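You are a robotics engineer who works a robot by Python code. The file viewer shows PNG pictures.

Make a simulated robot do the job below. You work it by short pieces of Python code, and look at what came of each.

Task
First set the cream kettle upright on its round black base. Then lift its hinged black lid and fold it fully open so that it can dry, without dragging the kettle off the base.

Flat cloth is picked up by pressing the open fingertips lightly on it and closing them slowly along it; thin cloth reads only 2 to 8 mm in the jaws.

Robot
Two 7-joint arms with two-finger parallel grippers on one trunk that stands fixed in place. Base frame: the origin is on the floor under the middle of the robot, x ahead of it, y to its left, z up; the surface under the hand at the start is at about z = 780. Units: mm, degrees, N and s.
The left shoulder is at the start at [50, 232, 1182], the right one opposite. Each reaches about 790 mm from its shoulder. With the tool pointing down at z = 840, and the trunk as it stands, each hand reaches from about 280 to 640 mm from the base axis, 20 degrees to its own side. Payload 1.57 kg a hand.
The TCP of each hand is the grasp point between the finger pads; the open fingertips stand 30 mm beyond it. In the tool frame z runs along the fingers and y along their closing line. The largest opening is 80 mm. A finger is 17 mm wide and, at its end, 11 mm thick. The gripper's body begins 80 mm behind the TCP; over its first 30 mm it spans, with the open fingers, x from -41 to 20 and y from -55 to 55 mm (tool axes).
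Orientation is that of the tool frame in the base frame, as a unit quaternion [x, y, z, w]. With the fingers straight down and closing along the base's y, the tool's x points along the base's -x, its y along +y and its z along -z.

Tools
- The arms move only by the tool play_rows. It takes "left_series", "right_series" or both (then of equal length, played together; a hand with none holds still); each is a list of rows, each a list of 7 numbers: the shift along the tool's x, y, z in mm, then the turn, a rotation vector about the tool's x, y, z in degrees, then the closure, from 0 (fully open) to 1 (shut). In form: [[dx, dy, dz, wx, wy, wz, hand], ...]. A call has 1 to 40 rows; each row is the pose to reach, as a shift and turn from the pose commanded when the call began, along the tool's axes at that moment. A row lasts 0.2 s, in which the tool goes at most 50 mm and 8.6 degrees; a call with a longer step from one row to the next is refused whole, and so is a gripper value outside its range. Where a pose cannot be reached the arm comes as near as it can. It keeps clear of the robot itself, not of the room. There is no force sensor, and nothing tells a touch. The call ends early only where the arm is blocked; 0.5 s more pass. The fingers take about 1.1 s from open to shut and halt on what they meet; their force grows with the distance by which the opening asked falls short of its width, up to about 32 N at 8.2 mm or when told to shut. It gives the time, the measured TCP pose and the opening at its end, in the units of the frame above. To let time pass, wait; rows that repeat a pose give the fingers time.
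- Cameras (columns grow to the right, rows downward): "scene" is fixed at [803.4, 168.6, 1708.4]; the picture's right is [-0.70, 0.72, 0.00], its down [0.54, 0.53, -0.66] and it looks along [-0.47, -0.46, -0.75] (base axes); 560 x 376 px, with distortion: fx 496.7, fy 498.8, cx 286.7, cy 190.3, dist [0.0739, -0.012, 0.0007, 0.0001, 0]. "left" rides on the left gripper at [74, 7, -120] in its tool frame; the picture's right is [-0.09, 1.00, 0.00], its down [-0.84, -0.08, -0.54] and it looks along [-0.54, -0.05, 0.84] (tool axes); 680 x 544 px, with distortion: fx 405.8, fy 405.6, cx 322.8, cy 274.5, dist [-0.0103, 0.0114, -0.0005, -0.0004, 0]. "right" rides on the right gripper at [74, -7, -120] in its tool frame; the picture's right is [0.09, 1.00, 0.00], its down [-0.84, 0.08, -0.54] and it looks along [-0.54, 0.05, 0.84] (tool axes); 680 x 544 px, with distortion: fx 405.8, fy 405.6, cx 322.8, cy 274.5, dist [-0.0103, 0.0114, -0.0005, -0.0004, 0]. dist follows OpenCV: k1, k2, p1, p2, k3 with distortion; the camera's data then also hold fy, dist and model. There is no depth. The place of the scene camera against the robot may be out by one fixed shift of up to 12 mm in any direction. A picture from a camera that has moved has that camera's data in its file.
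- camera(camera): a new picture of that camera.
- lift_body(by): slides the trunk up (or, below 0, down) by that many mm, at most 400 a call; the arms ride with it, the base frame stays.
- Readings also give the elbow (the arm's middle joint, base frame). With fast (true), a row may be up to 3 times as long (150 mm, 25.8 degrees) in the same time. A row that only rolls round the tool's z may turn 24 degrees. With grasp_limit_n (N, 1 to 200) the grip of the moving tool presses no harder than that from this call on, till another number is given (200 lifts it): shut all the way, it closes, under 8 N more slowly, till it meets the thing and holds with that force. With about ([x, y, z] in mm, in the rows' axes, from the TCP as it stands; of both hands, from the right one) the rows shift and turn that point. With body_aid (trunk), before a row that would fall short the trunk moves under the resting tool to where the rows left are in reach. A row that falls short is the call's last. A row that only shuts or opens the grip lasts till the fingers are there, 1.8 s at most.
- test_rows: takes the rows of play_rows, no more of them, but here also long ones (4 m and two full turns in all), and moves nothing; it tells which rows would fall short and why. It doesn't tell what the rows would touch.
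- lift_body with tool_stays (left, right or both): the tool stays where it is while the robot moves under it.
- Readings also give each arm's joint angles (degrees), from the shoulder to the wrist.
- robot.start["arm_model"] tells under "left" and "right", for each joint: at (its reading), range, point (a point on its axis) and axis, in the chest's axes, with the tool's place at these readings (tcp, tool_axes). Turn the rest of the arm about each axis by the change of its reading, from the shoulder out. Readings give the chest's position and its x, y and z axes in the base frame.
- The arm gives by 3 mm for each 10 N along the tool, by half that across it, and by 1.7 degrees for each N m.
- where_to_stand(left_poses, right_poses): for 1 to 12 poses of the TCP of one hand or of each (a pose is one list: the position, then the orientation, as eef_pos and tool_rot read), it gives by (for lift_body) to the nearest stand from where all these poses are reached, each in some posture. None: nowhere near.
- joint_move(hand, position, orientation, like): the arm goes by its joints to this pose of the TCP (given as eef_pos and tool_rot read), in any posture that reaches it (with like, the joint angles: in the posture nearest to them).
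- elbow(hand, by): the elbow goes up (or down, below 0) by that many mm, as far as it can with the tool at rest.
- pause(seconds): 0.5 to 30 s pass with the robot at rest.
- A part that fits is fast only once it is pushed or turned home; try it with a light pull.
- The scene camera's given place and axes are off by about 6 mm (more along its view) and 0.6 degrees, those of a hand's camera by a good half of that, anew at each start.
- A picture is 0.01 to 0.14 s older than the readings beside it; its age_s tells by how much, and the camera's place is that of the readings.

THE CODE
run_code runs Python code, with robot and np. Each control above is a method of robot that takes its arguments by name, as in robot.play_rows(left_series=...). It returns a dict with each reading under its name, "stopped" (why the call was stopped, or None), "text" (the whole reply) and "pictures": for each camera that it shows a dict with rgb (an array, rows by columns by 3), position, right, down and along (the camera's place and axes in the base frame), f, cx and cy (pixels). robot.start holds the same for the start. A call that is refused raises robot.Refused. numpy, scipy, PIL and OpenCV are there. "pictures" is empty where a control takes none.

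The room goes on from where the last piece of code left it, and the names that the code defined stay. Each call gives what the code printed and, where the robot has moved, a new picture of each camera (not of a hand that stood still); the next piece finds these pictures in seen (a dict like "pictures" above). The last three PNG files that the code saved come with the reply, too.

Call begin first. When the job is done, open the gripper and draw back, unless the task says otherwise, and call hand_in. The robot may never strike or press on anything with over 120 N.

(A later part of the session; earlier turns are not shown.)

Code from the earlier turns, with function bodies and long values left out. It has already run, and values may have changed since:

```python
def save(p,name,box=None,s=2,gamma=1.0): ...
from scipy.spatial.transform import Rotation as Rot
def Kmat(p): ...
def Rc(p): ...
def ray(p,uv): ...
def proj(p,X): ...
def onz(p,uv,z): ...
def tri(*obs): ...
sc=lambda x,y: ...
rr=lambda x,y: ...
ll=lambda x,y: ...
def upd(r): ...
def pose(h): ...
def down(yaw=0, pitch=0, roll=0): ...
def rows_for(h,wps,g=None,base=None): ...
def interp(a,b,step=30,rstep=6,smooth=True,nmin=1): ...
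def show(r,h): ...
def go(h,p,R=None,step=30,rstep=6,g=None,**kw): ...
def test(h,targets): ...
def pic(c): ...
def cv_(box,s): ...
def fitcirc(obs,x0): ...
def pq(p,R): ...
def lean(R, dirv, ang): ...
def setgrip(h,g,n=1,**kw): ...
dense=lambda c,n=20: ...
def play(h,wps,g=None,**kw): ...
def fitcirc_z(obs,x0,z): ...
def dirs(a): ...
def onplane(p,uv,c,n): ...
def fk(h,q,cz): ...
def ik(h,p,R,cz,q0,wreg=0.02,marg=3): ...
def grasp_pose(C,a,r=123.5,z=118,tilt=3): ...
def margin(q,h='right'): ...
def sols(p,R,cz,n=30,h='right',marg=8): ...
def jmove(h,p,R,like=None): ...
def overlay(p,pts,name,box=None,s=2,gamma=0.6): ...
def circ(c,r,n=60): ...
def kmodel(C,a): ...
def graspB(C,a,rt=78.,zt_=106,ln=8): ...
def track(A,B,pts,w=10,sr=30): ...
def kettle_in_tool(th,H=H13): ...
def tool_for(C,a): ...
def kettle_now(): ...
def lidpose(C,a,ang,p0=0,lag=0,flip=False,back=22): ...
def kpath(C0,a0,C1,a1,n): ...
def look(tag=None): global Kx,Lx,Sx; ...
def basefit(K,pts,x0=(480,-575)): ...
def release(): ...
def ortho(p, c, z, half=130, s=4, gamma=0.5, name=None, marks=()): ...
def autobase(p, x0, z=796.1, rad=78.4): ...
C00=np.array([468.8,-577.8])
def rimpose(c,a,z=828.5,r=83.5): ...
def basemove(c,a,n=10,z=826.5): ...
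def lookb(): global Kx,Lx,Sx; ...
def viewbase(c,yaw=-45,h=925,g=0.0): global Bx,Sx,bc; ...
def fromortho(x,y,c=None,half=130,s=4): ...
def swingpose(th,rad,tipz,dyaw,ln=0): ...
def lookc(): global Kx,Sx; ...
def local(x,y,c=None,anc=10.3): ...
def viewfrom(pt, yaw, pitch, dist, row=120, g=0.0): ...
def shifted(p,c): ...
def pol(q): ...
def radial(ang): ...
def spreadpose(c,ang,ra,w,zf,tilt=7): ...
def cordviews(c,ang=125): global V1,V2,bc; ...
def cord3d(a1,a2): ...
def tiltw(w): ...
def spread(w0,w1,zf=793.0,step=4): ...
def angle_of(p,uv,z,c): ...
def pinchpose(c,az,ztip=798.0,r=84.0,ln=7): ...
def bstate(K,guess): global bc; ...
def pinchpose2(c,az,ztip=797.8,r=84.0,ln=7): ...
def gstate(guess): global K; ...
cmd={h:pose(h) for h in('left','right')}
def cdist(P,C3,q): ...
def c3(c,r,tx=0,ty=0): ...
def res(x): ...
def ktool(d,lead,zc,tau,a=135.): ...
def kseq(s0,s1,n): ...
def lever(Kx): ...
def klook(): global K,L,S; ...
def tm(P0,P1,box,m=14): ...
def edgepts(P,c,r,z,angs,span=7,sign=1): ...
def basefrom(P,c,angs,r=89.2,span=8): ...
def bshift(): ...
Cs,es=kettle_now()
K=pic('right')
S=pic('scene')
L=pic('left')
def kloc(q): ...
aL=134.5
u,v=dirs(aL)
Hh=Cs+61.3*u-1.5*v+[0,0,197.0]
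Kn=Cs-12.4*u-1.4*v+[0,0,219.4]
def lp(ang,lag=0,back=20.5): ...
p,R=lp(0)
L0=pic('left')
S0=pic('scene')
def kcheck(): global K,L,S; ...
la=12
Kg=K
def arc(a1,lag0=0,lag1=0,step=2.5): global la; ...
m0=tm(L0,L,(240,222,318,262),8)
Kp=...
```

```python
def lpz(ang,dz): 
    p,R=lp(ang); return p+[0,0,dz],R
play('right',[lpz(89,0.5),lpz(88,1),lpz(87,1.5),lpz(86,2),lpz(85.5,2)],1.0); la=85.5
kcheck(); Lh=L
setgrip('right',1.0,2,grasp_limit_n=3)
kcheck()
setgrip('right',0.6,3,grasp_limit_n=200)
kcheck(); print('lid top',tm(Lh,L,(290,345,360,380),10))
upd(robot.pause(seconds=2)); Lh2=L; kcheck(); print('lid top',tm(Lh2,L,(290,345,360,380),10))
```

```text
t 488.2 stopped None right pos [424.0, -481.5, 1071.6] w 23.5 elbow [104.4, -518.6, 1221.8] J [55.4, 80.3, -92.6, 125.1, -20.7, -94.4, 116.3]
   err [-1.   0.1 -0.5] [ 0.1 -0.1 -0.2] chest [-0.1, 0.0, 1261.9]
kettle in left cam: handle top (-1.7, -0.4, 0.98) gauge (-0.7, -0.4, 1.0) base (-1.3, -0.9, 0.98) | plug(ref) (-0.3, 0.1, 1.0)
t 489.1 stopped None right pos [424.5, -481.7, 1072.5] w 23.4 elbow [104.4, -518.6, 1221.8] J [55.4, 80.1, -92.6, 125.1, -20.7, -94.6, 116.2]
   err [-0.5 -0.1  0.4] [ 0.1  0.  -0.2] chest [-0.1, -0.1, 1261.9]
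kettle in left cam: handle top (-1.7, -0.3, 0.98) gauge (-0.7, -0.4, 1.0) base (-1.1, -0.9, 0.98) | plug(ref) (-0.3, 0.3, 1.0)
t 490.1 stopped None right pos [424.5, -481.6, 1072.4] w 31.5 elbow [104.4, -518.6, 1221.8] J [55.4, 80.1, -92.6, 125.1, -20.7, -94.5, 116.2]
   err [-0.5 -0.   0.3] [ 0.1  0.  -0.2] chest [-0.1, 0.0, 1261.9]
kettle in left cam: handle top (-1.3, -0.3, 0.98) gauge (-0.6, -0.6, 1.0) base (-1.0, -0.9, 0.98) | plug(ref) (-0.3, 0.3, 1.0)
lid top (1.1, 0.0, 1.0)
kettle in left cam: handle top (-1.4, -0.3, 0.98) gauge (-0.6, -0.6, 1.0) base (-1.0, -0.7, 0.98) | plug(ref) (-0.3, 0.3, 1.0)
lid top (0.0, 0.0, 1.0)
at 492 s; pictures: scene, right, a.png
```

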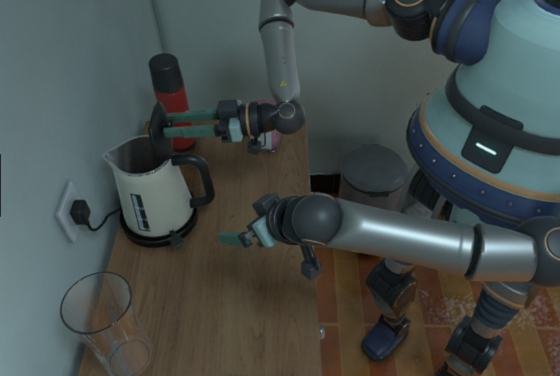

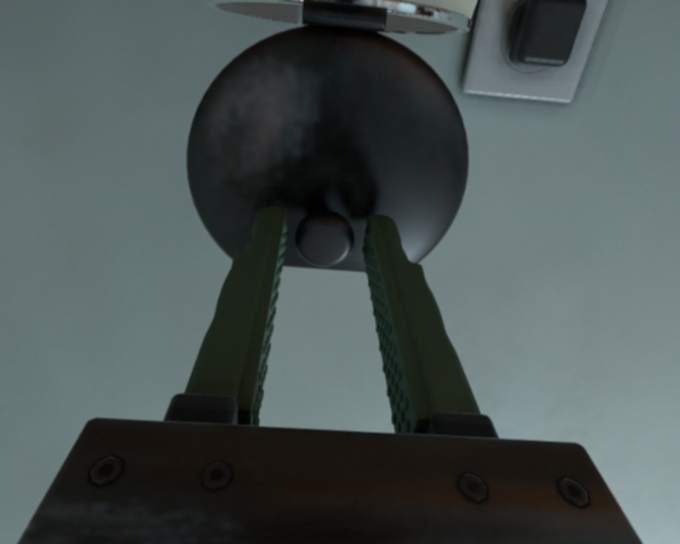

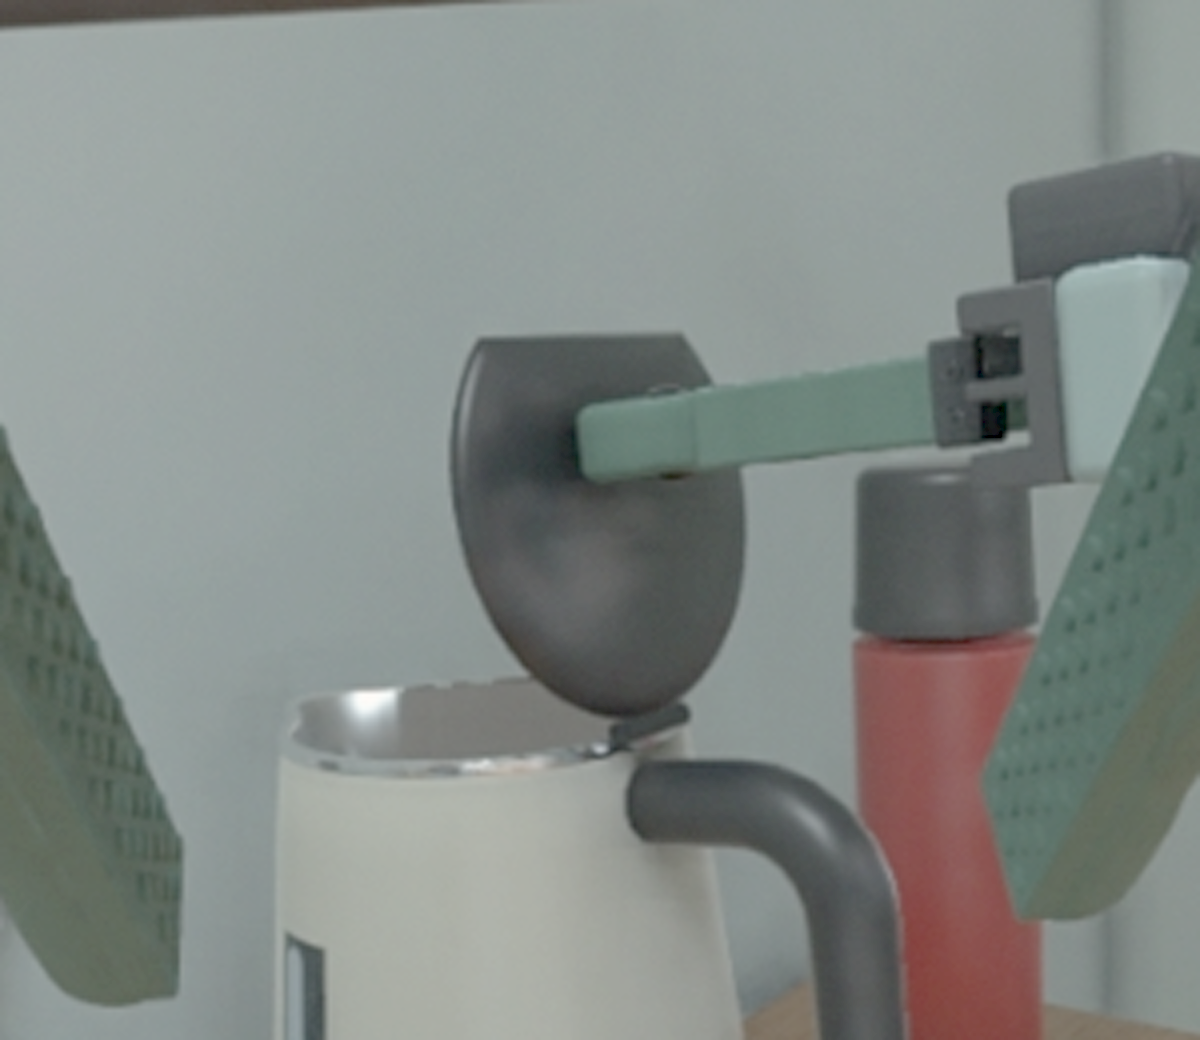

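```python
L1=L
def lidrel():
    global L
    L=pic('left'); h=tm(L1,L,(240,222,318,262),8); t=tm(L1,L,(335,345,362,374),22); ref=tm(L1,L,(490,215,560,262),8)
    print('   la',la,'kettle top',h[:2],'lid top',t,'ref',ref[:2],'lid minus kettle tilt (px)',round(t[0]-ref[0]-1.7*(h[0]-ref[0]),1))
setgrip('right',0.69,2,grasp_limit_n=4)
setgrip('right',1.0,1,grasp_limit_n=4)
import io,contextlib
for a1 in (82,78,74,78,81,83,84.5,86,87.5):
    with contextlib.redirect_stdout(io.StringIO()) as f:
        play('right',[lpz((la+a1)/2,2.2),lpz(a1,2.2)],1.0)
    la=a1; print(f.getvalue().split('\n')[1][:28],end=''); lidrel()
    h=tm(L1,L,(240,222,318,262),8)
    if abs(h[0])>1.6: print('kettle leans'); break
kcheck()
```

```text
t 493.1 stopped None right pos [424.5, -481.6, 1072.4] w 25.5 elbow [104.4, -518.6, 1221.8] J [55.4, 80.1, -92.6, 125.1, -20.7, -94.5, 116.2]
   err [-0.5 -0.   0.3] [ 0.1 -0.1 -0.2] chest [-0.1, 0.0, 1261.9]
t 494.7 stopped None right pos [424.2, -482.0, 1072.5] w 23.7 elbow [104.4, -518.6, 1221.8] J [55.3, 80.1, -92.5, 125.1, -20.6, -94.7, 116.3]
   err [-0.8 -0.4  0.4] [ 0.1 -0.1 -0.2] chest [-0.1, -0.1, 1261.9]
   err [-0.1 -0.5 -0.2] [ 0.   la 82 kettle top (0.3, -0.1) lid top (4.7, -1.6, 1.0) ref (0.1, -0.1) lid minus kettle tilt (px) 4.3
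   err [-0.3 -0.  -1.1] [ 0.   la 78 kettle top (0.3, -0.1) lid top (9.0, -3.6, 0.99) ref (0.3, -0.1) lid minus kettle tilt (px) 8.7
   err [-0.5  0.3  0.8] [ 0.   la 74 kettle top (0.3, -0.1) lid top (13.3, -5.9, 0.98) ref (0.1, 0.0) lid minus kettle tilt (px) 12.9
   err [ 1.5 -0.4 -0.4] [ 0.   la 78 kettle top (0.3, -0.1) lid top (9.4, -3.7, 0.99) ref (0.1, -0.1) lid minus kettle tilt (px) 9.0
   err [-1.2  0.1  1.4] [-0.   la 81 kettle top (0.3, 0.0) lid top (6.0, -2.1, 0.99) ref (0.0, 0.0) lid minus kettle tilt (px) 5.5
   err [-1.   0.4  1.2] [-0.   la 83 kettle top (0.4, -0.1) lid top (3.6, -1.0, 1.0) ref (0.3, 0.0) lid minus kettle tilt (px) 3.1
   err [-0.2  1.5  1. ] [-0.   la 84.5 kettle top (0.4, -0.3) lid top (2.0, -0.6, 1.0) ref (0.1, -0.1) lid minus kettle tilt (px) 1.4
   err [-0.7 -0.7  0.9] [-0.   la 86 kettle top (0.3, 0.0) lid top (0.7, 0.0, 1.0) ref (0.1, 0.1) lid minus kettle tilt (px) 0.3
   err [ 0.4 -0.6  0.6] [-0.   la 87.5 kettle top (-0.6, -0.3) lid top (-1.1, 0.4, 1.0) ref (0.0, 0.1) lid minus kettle tilt (px) -0.1
kettle in left cam: handle top (-1.7, -0.3, 0.98) gauge (-0.9, -0.3, 1.0) base (-1.0, -0.9, 0.98) | plug(ref) (-0.3, 0.3, 1.0)
at 501 s; pictures: scene, right, a.png
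```

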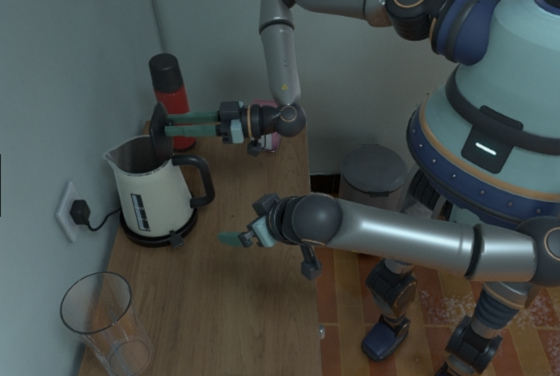

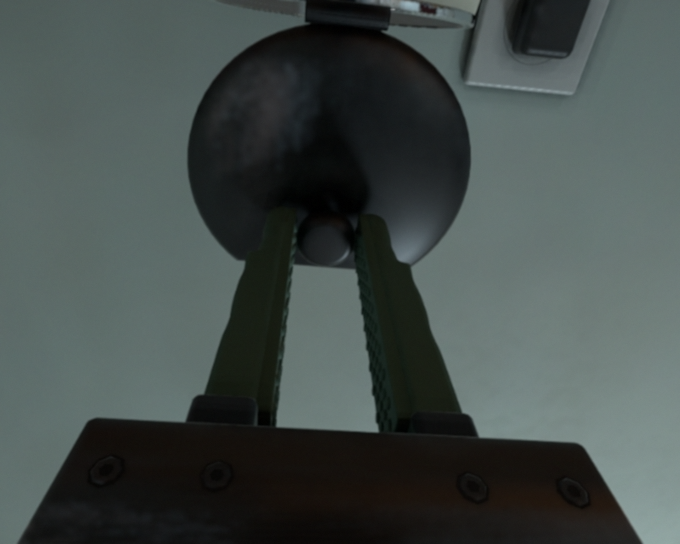

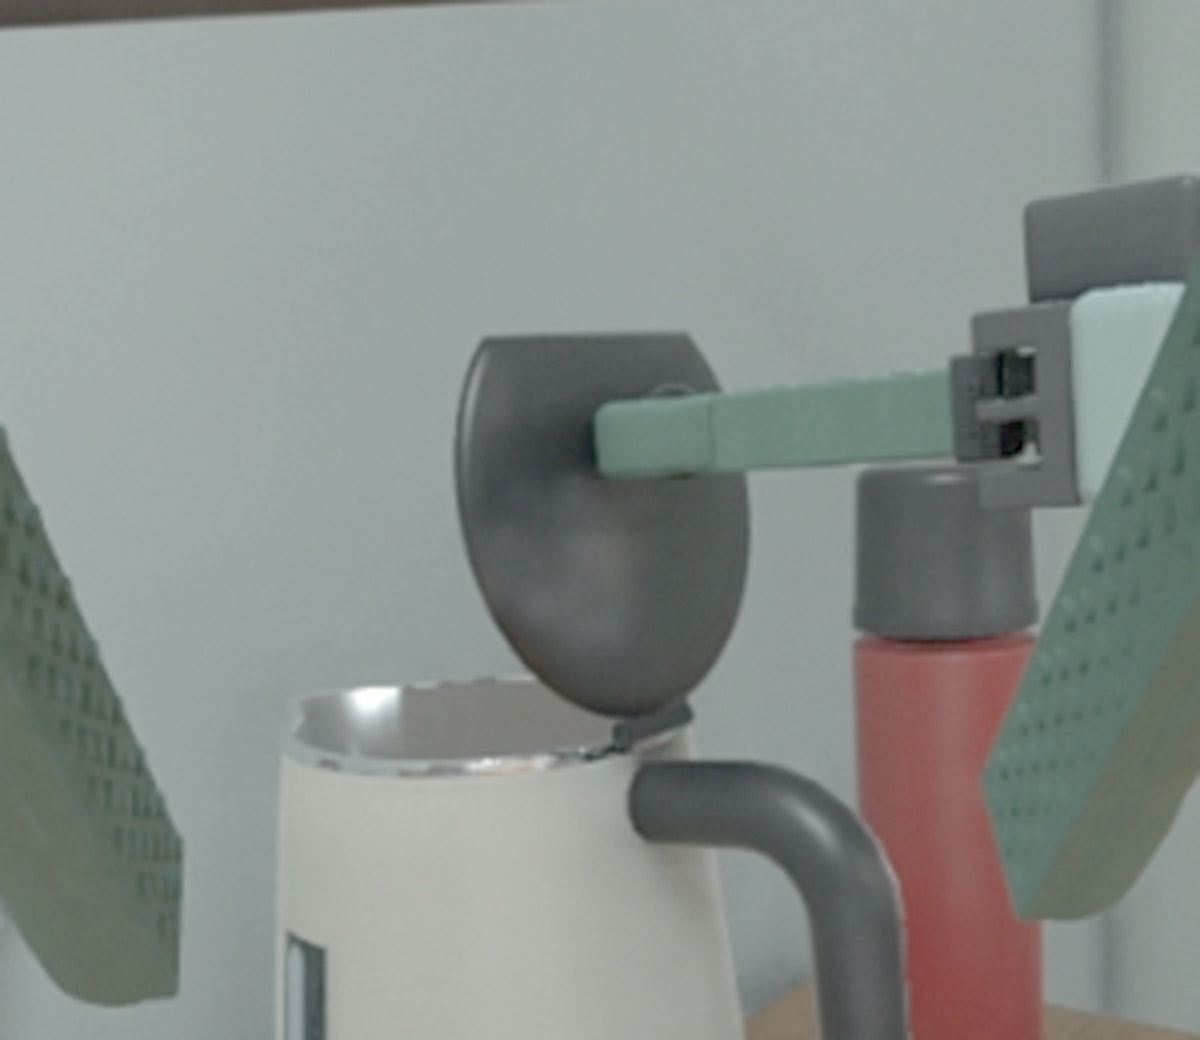

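```python
setgrip('right',0.55,3,grasp_limit_n=200)
lidrel()
p,R=cmd['right']
go('right',p+R.apply([0,0,-18]),step=6)
go('right',p+R.apply([0,0,-45])+[0,0,10],step=15,g=0.2)
lidrel()
upd(robot.pause(seconds=20)); lidrel()
upd(robot.pause(seconds=20)); lidrel()
kcheck()
```

```text
t 502.1 stopped None right pos [423.1, -479.6, 1070.8] w 35.8 elbow [111.3, -516.5, 1216.0] J [53.5, 79.4, -92.4, 124.4, -23.6, -95.8, 116.9]
   err [-0.   0.1 -0.1] [-0.1  0.2  0.1] chest [0.5, -0.3, 1262.7]
   la 87.5 kettle top (0.3, -0.1) lid top (0.3, 0.0, 1.0) ref (0.0, 0.0) lid minus kettle tilt (px) -0.2
t 503.4 stopped None right pos [409.6, -466.5, 1071.6] w 35.8 elbow [109.2, -517.7, 1214.2] J [52.4, 79.2, -92.8, 127.5, -24.6, -99.3, 116.4]
   err [-0.9  0.4 -0.1] [-0.1  0.3 -0. ] chest [0.5, -0.3, 1262.7]
t 504.5 stopped None right pos [392.6, -448.3, 1084.8] w 63.8 elbow [106.6, -517.2, 1214.2] J [51.7, 79.3, -92.6, 133.4, -25.6, -104.7, 114.2]
   err [ 1.  -0.7  1.9] [-0.1  0.3 -0.3] chest [0.6, -0.3, 1262.7]
   la 87.5 kettle top (0.3, -0.1) lid top (0.3, 0.0, 1.0) ref (0.0, 0.0) lid minus kettle tilt (px) -0.2
   la 87.5 kettle top (0.3, -0.1) lid top (0.3, 0.0, 1.0) ref (0.0, 0.0) lid minus kettle tilt (px) -0.2
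   la 87.5 kettle top (0.3, -0.1) lid top (0.3, 0.0, 1.0) ref (0.0, 0.0) lid minus kettle tilt (px) -0.2
kettle in left cam: handle top (-1.1, -0.3, 0.98) gauge (-0.4, -0.6, 1.0) base (-0.7, -0.9, 0.98) | plug(ref) (-0.3, 0.3, 1.0)
at 544 s; pictures: scene, right, a.png
```

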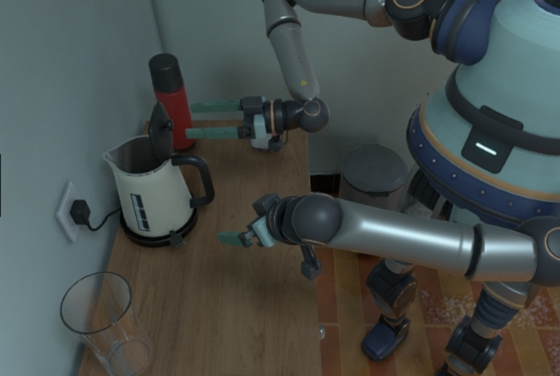

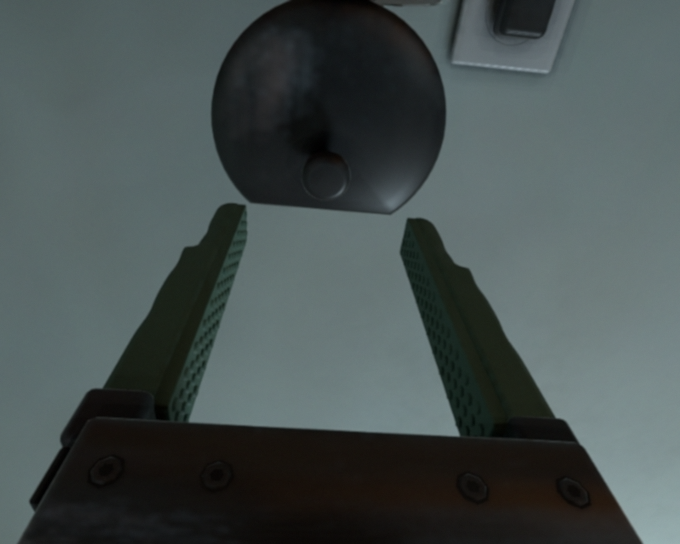

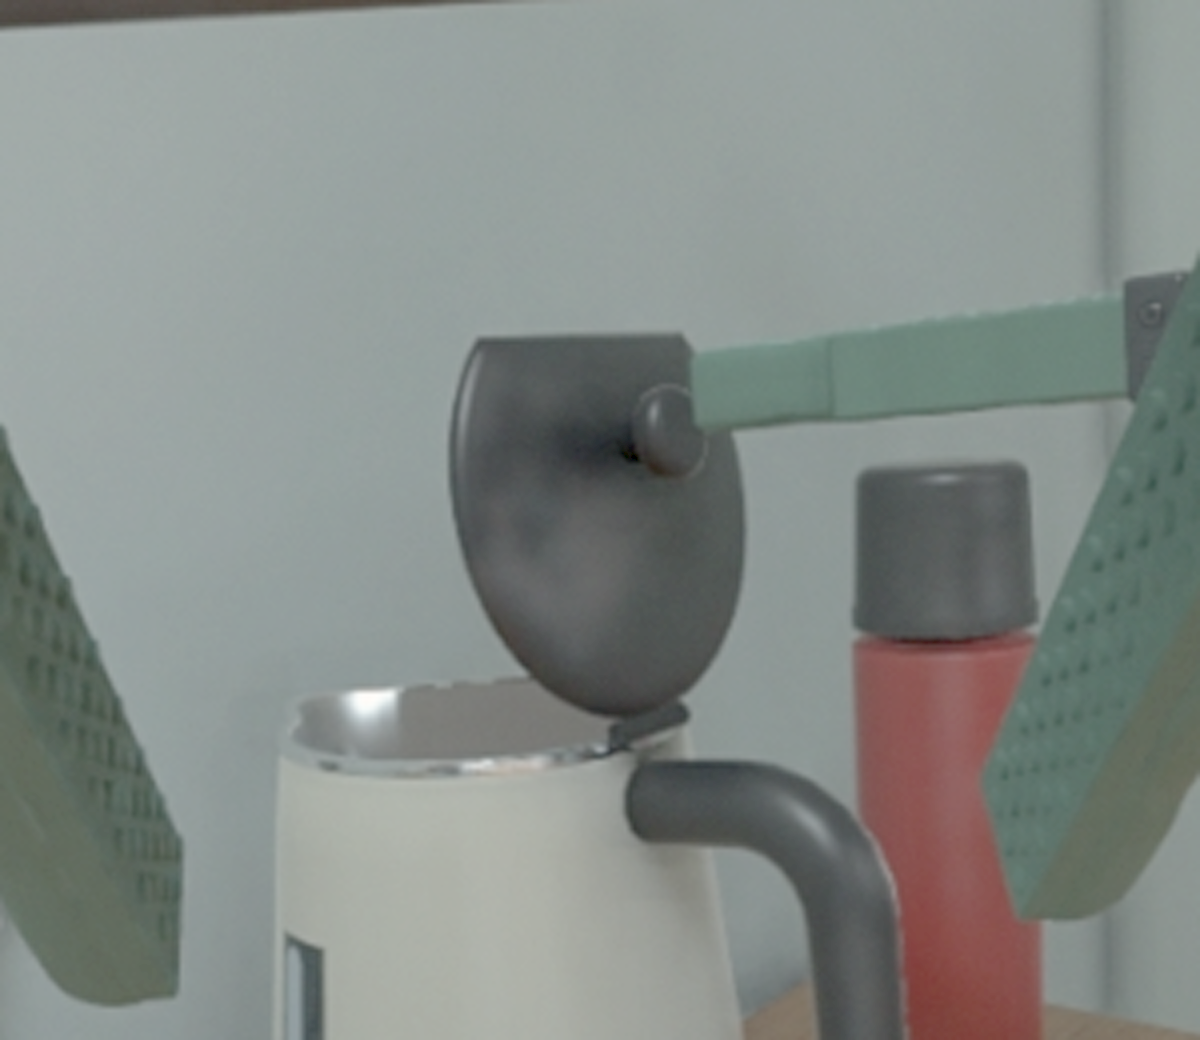

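```python
w1=([365,-425,1125],down(-45,50)); w2=([320,-470,1125],down(-30,15)); w3=([305,-565,1085],down(-12,3))
r=test('right',[w1,w2,w3])
assert 'every row' in r['text']
go('right',*w1,g=0.6); go('right',*w2); go('right',*w3,g=0.3)
setgrip('right',0.3,1)
K=pic('right'); print(proj(K,np.array([[435,-620,790.]])))
save(K,'a.png',None,2,0.5)
```

```text
10 right hand would fall short: row 3, 4, 5 (row 3: joint 4 at its end (1 is at the shoulder); short by 15.0 mm and 10.0 degrees; another posture of the arm reaches the last pose; with body_aid the robot looks for a place from which the rows are in reach)
Traceback (most recent call last):
  File "code115", line 4, in <module>
    assert 'every row' in r['text']
           ^^^^^^^^^^^^^^^^^^^^^^^^
AssertionError
at 544 s; pictures: scene
```

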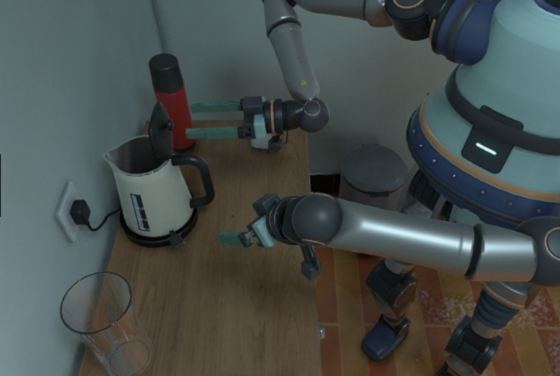

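```python
w1=([372,-462,1125],down(-48,72)); w2=([345,-510,1135],down(-42,38)); w3=([305,-565,1085],down(-15,3))
r=test('right',[w1,w2,w3])
if 'every row' in r['text']:
    go('right',*w1,g=0.6); go('right',*w2); go('right',*w3,g=0.3)
    setgrip('right',0.3,1)
    K=pic('right'); print(proj(K,np.array([[435,-620,790.]])))
    save(K,'a.png',None,2,0.5)
```

```text
9 every row is in reach
t 545.7 stopped None right pos [373.0, -464.6, 1126.3] w 31.7 elbow [62.1, -529.1, 1259.8] J [61.1, 91.6, -81.8, 143.7, 3.9, -97.3, 105.9]
   err [ 1.  -2.6  1.3] [-0.1 -0.  -0.2] chest [0.5, -0.3, 1262.7]
t 547.8 stopped None right pos [344.3, -510.0, 1137.8] w 31.7 elbow [-23.6, -517.7, 1284.0] J [74.8, 108.4, -68.0, 130.5, 63.4, -77.3, 68.5]
   err [-0.7  0.   2.8] [-0.1  0.  -0.2] chest [0.2, -0.1, 1258.2]
t 550.3 stopped None right pos [304.4, -563.8, 1085.3] w 55.9 elbow [14.1, -522.6, 1282.4] J [70.1, 101.9, -67.3, 97.2, 93.9, -89.8, 11.2]
   err [-0.6  1.2  0.3] [0.2 0.2 0.1] chest [0.1, -0.1, 1258.2]
t 550.5 stopped None right pos [304.5, -563.9, 1085.3] w 55.9 elbow [14.1, -522.6, 1282.4] J [70.1, 102.0, -67.3, 97.3, 93.9, -89.8, 11.3]
   err [-0.5  1.1  0.3] [ 0.  -0.  -0.1] chest [0.2, -0.2, 1258.2]
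[[294.4 217.4]]
at 551 s; pictures: scene, right, a.png
```

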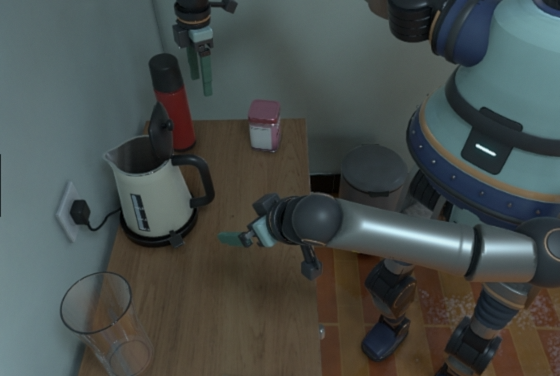

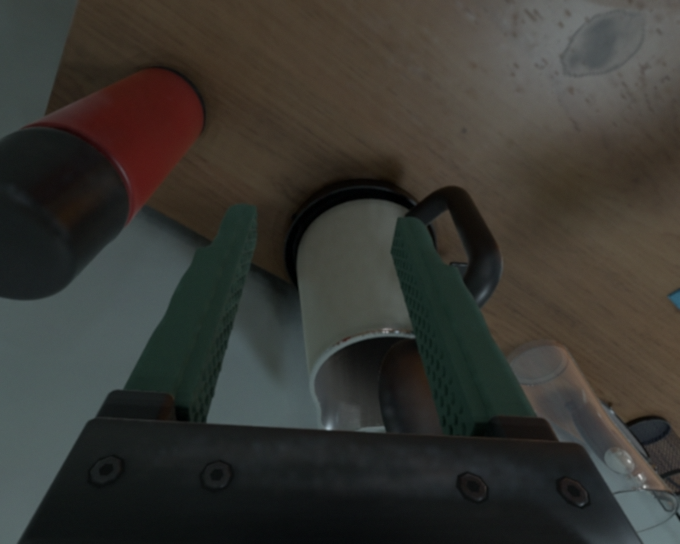

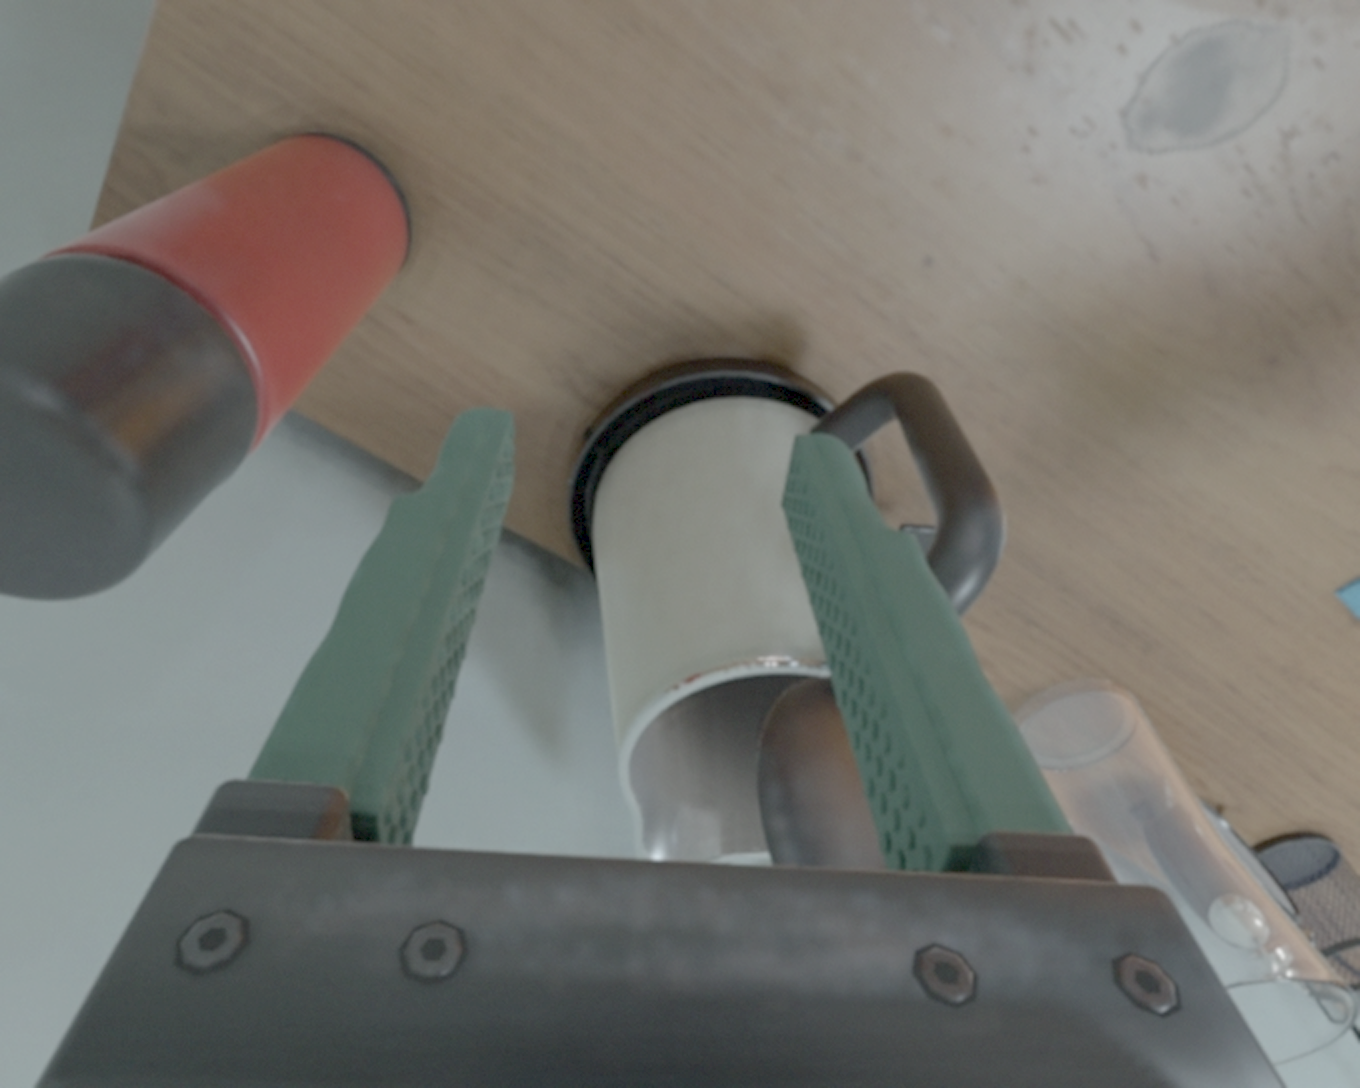

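```python
cfin=basefrom(K,[492,-552],np.arange(165,262,4)); d=np.r_[cfin-C00,0]; print(cfin,'shift',np.linalg.norm(d))
bc=cfin.copy()
marks=np.array([np.r_[cfin,790]+96*radial(a) for a in (155,165,175,185,195)])
overlay(K,[marks],'a.png',(265,165,385,295),8,0.4);
print(pol(onz(K,(294.3,217.5),790)))
```

```text
[ 492.6 -553.8] shift 33.801759600095124
t -87.6 n 6.2 r 87.8 ang 175.9 z 790.0
at 551 s; pictures: a.png
```

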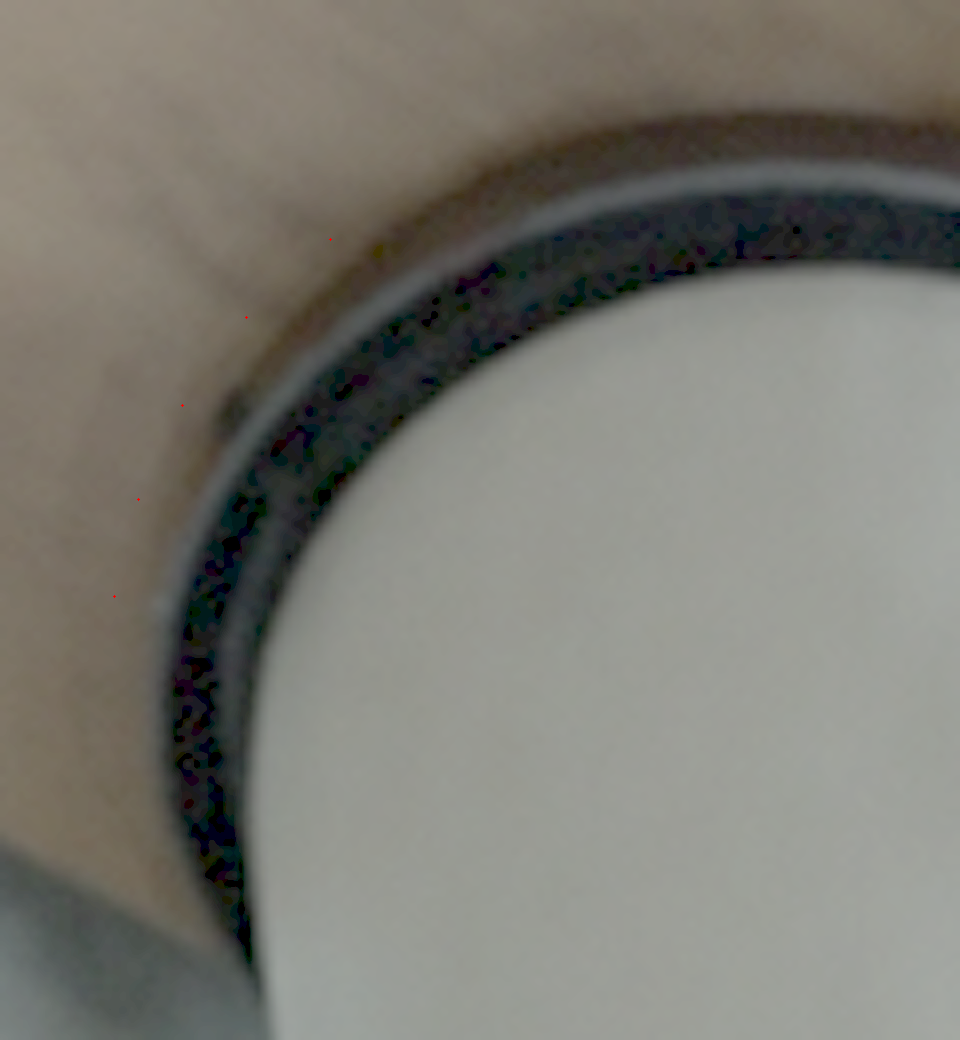

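```python
tr=([255,-540,1140],down(-15,3)); r=test('right',[tr])
if 'every row' in r['text']: go('right',*tr,g=0.0)
else: setgrip('right',0.0,2)
tl=[([460,-60,1110],down(-85,32)),([400,80,1120],down(-70,15))]; r=test('left',tl)
if 'every row' in r['text']:
    for t_ in tl: go('left',*t_,g=0.0,step=35)
upd(robot.pause(seconds=3))
S=pic('scene'); Sst=robot.start['pictures']['scene']
im=np.vstack([Sst['rgb'][30:376,20:400],S['rgb'][30:376,20:400]]); save(np.hstack([Sst['rgb'][30:376,20:380],S['rgb'][30:376,20:380]]),'a.png',None,2.2,0.65)
save(S,'b.png',(50,85,240,265),6,0.55)
print('lid/kettle vs. before, scene px',tm(S0,S,(120,190,200,250),6))
save(pic('left'),'c.png',None,1.8,0.6)
```

```text
2 every row is in reach
t 551.7 stopped None right pos [254.6, -539.2, 1141.4] w 79.6 elbow [-33.3, -510.9, 1289.8] J [75.1, 111.1, -61.7, 108.2, 98.9, -99.0, 14.4]
   err [-0.4  0.8  1.4] [-0.1  0.  -0.2] chest [-0.4, -0.2, 1257.6]
6 every row is in reach
t 553.7 stopped None left pos [461.3, -61.8, 1108.7] w 80.1 elbow [333.0, 304.7, 1237.9] J [84.3, 18.3, -77.2, 89.0, 93.0, -69.9, -16.2]
   err [ 1.3 -1.8 -1.3] [-0.1  0.1 -0.1] chest [1.0, -0.9, 1260.5]
t 555.3 stopped None left pos [399.2, 78.0, 1120.7] w 80.1 elbow [294.9, 398.0, 1274.9] J [92.7, 37.8, -80.5, 113.2, 94.7, -84.7, 6.3]
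   err [-0.8 -2.   0.7] [ 0.3 -0.1  0.3] chest [1.0, -0.9, 1260.1]
lid/kettle vs. before, scene px (0.6, 0.4, 1.0)
at 558 s; pictures: scene, right, left, a.png, b.png, c.png
```

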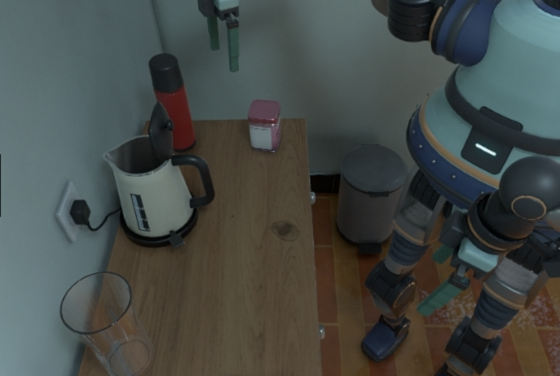

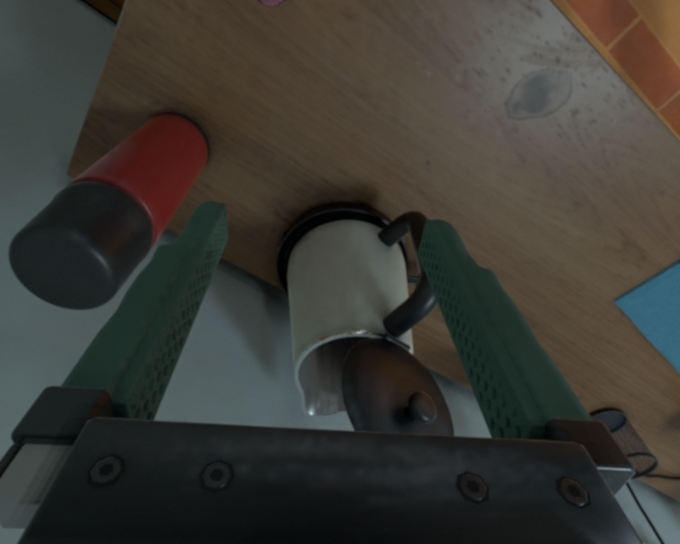

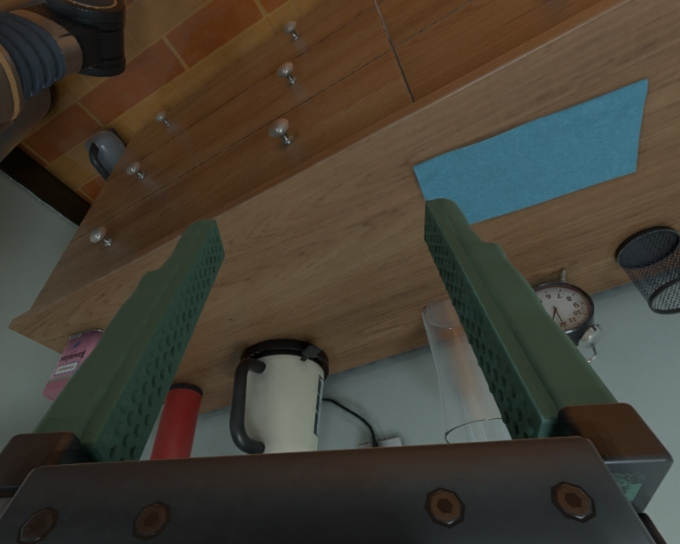

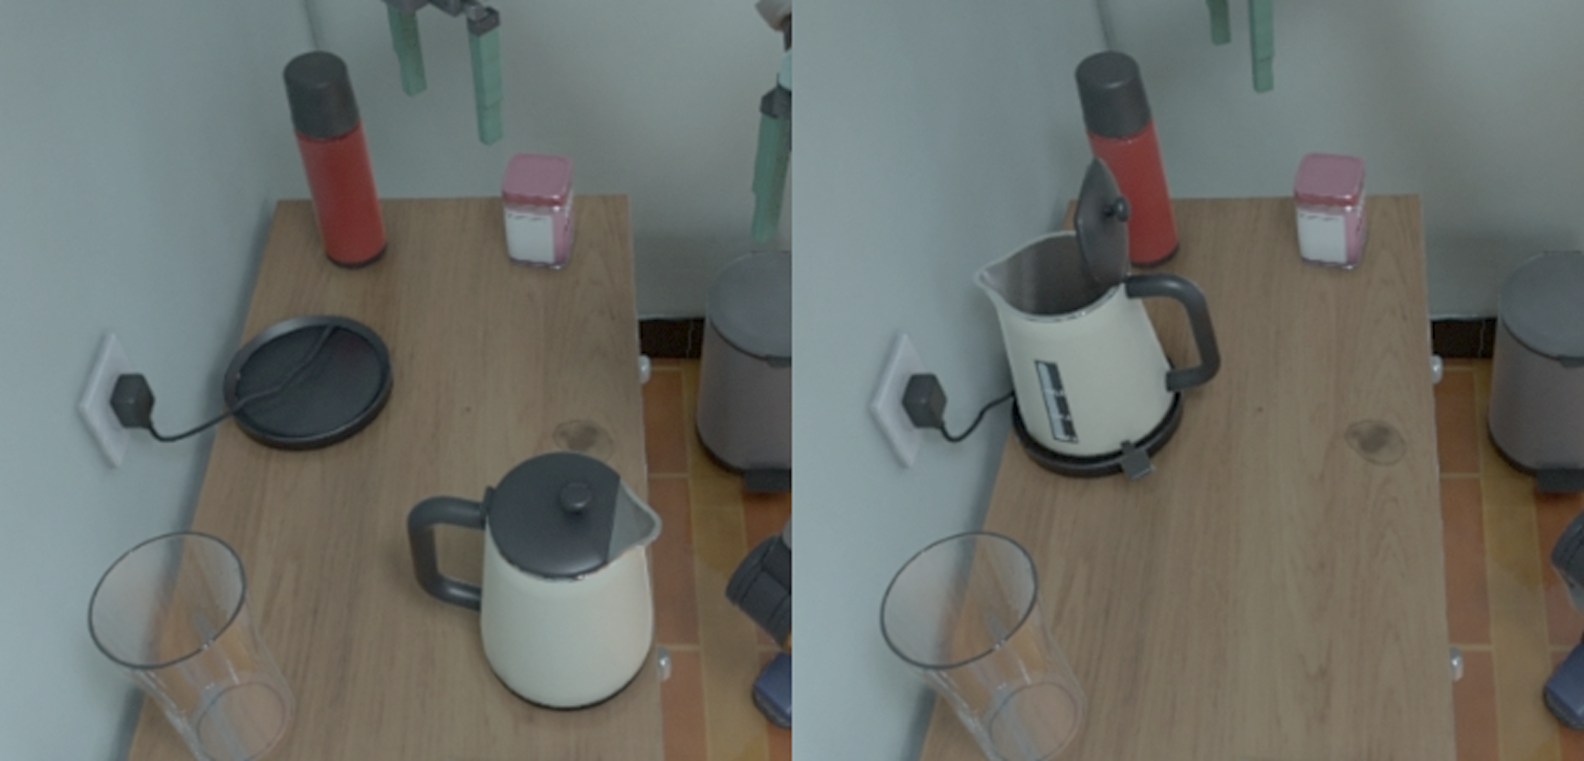

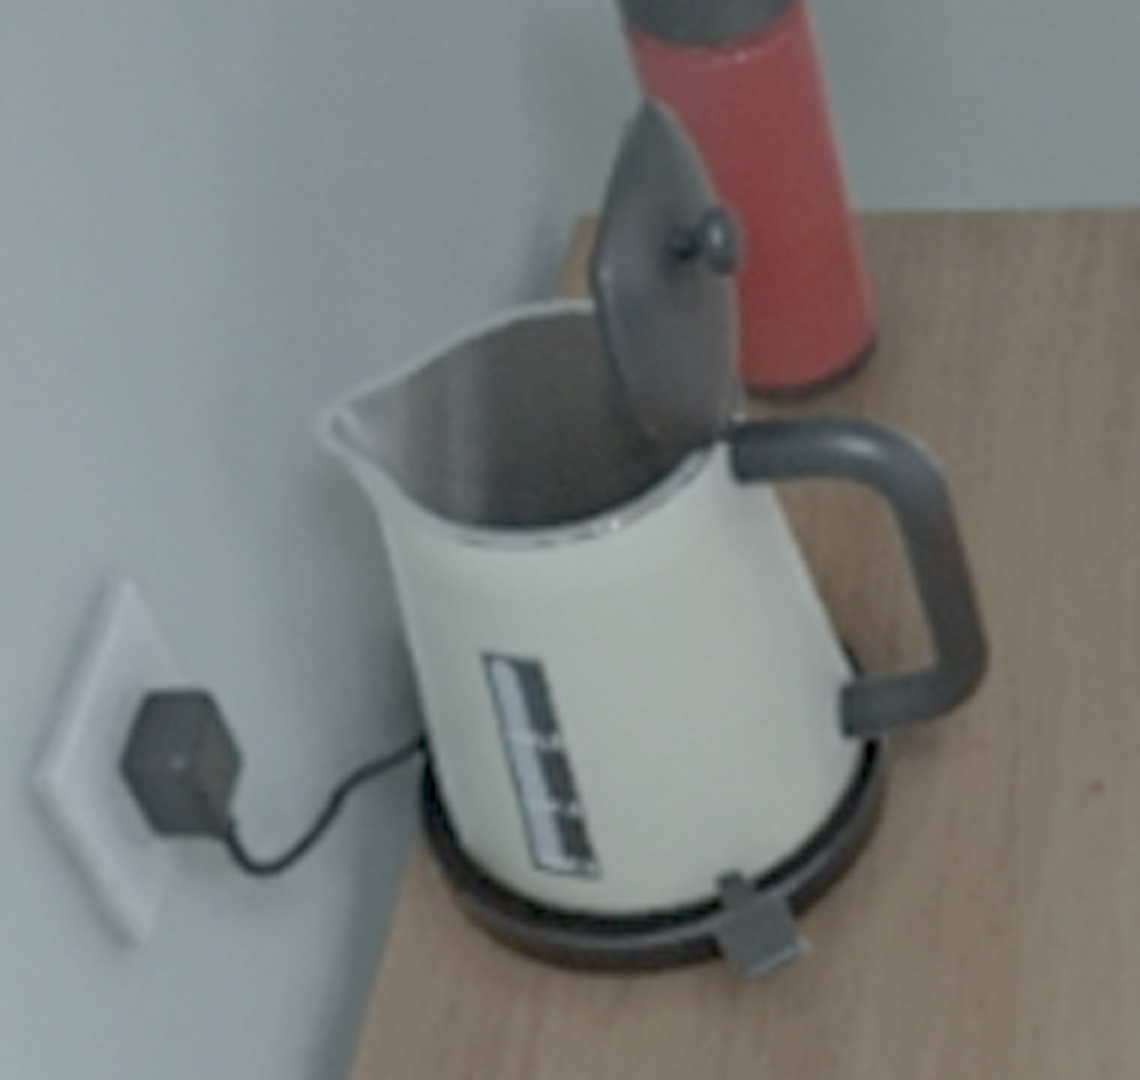

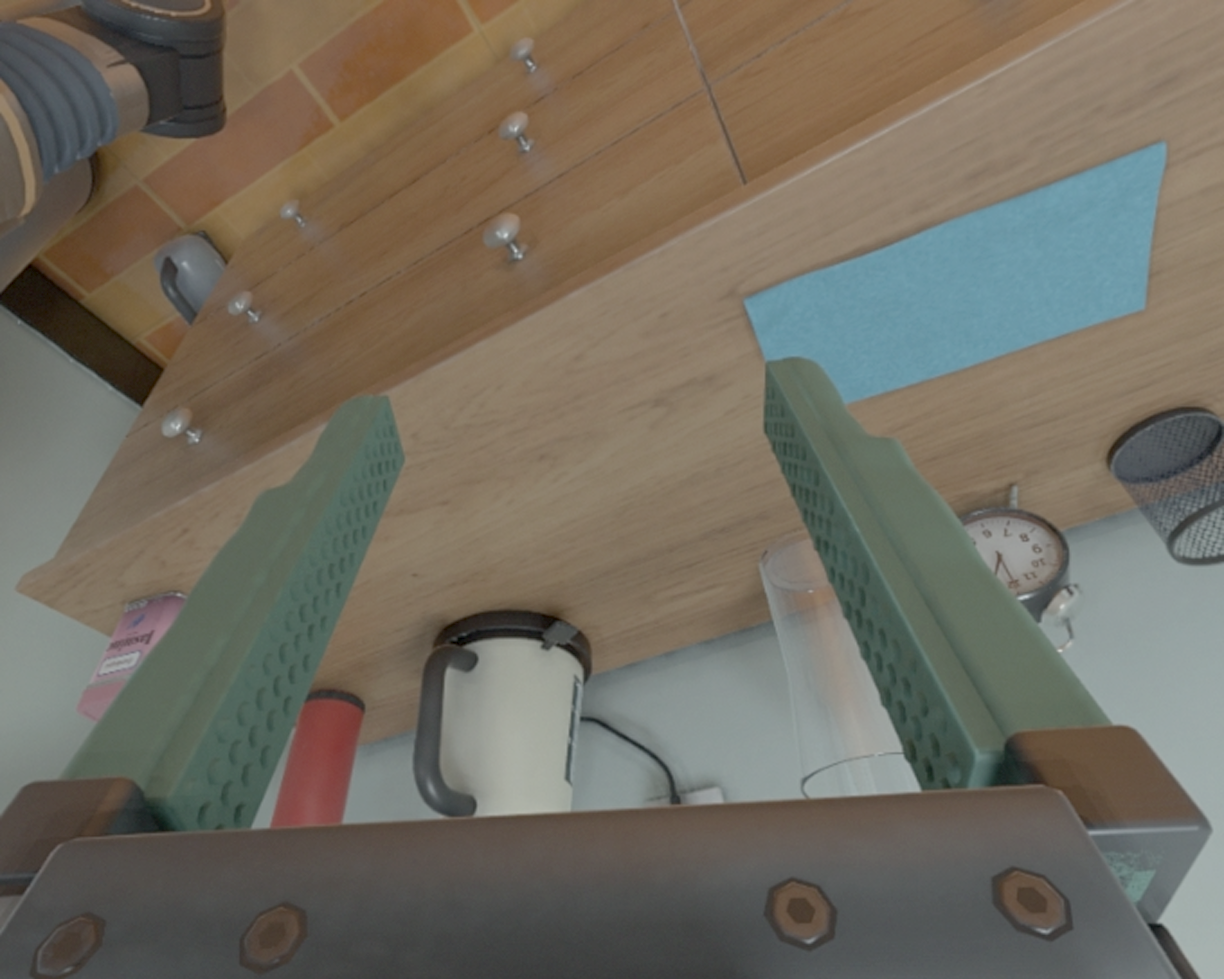

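Request:
hand_in()

```text
Handed in.
```

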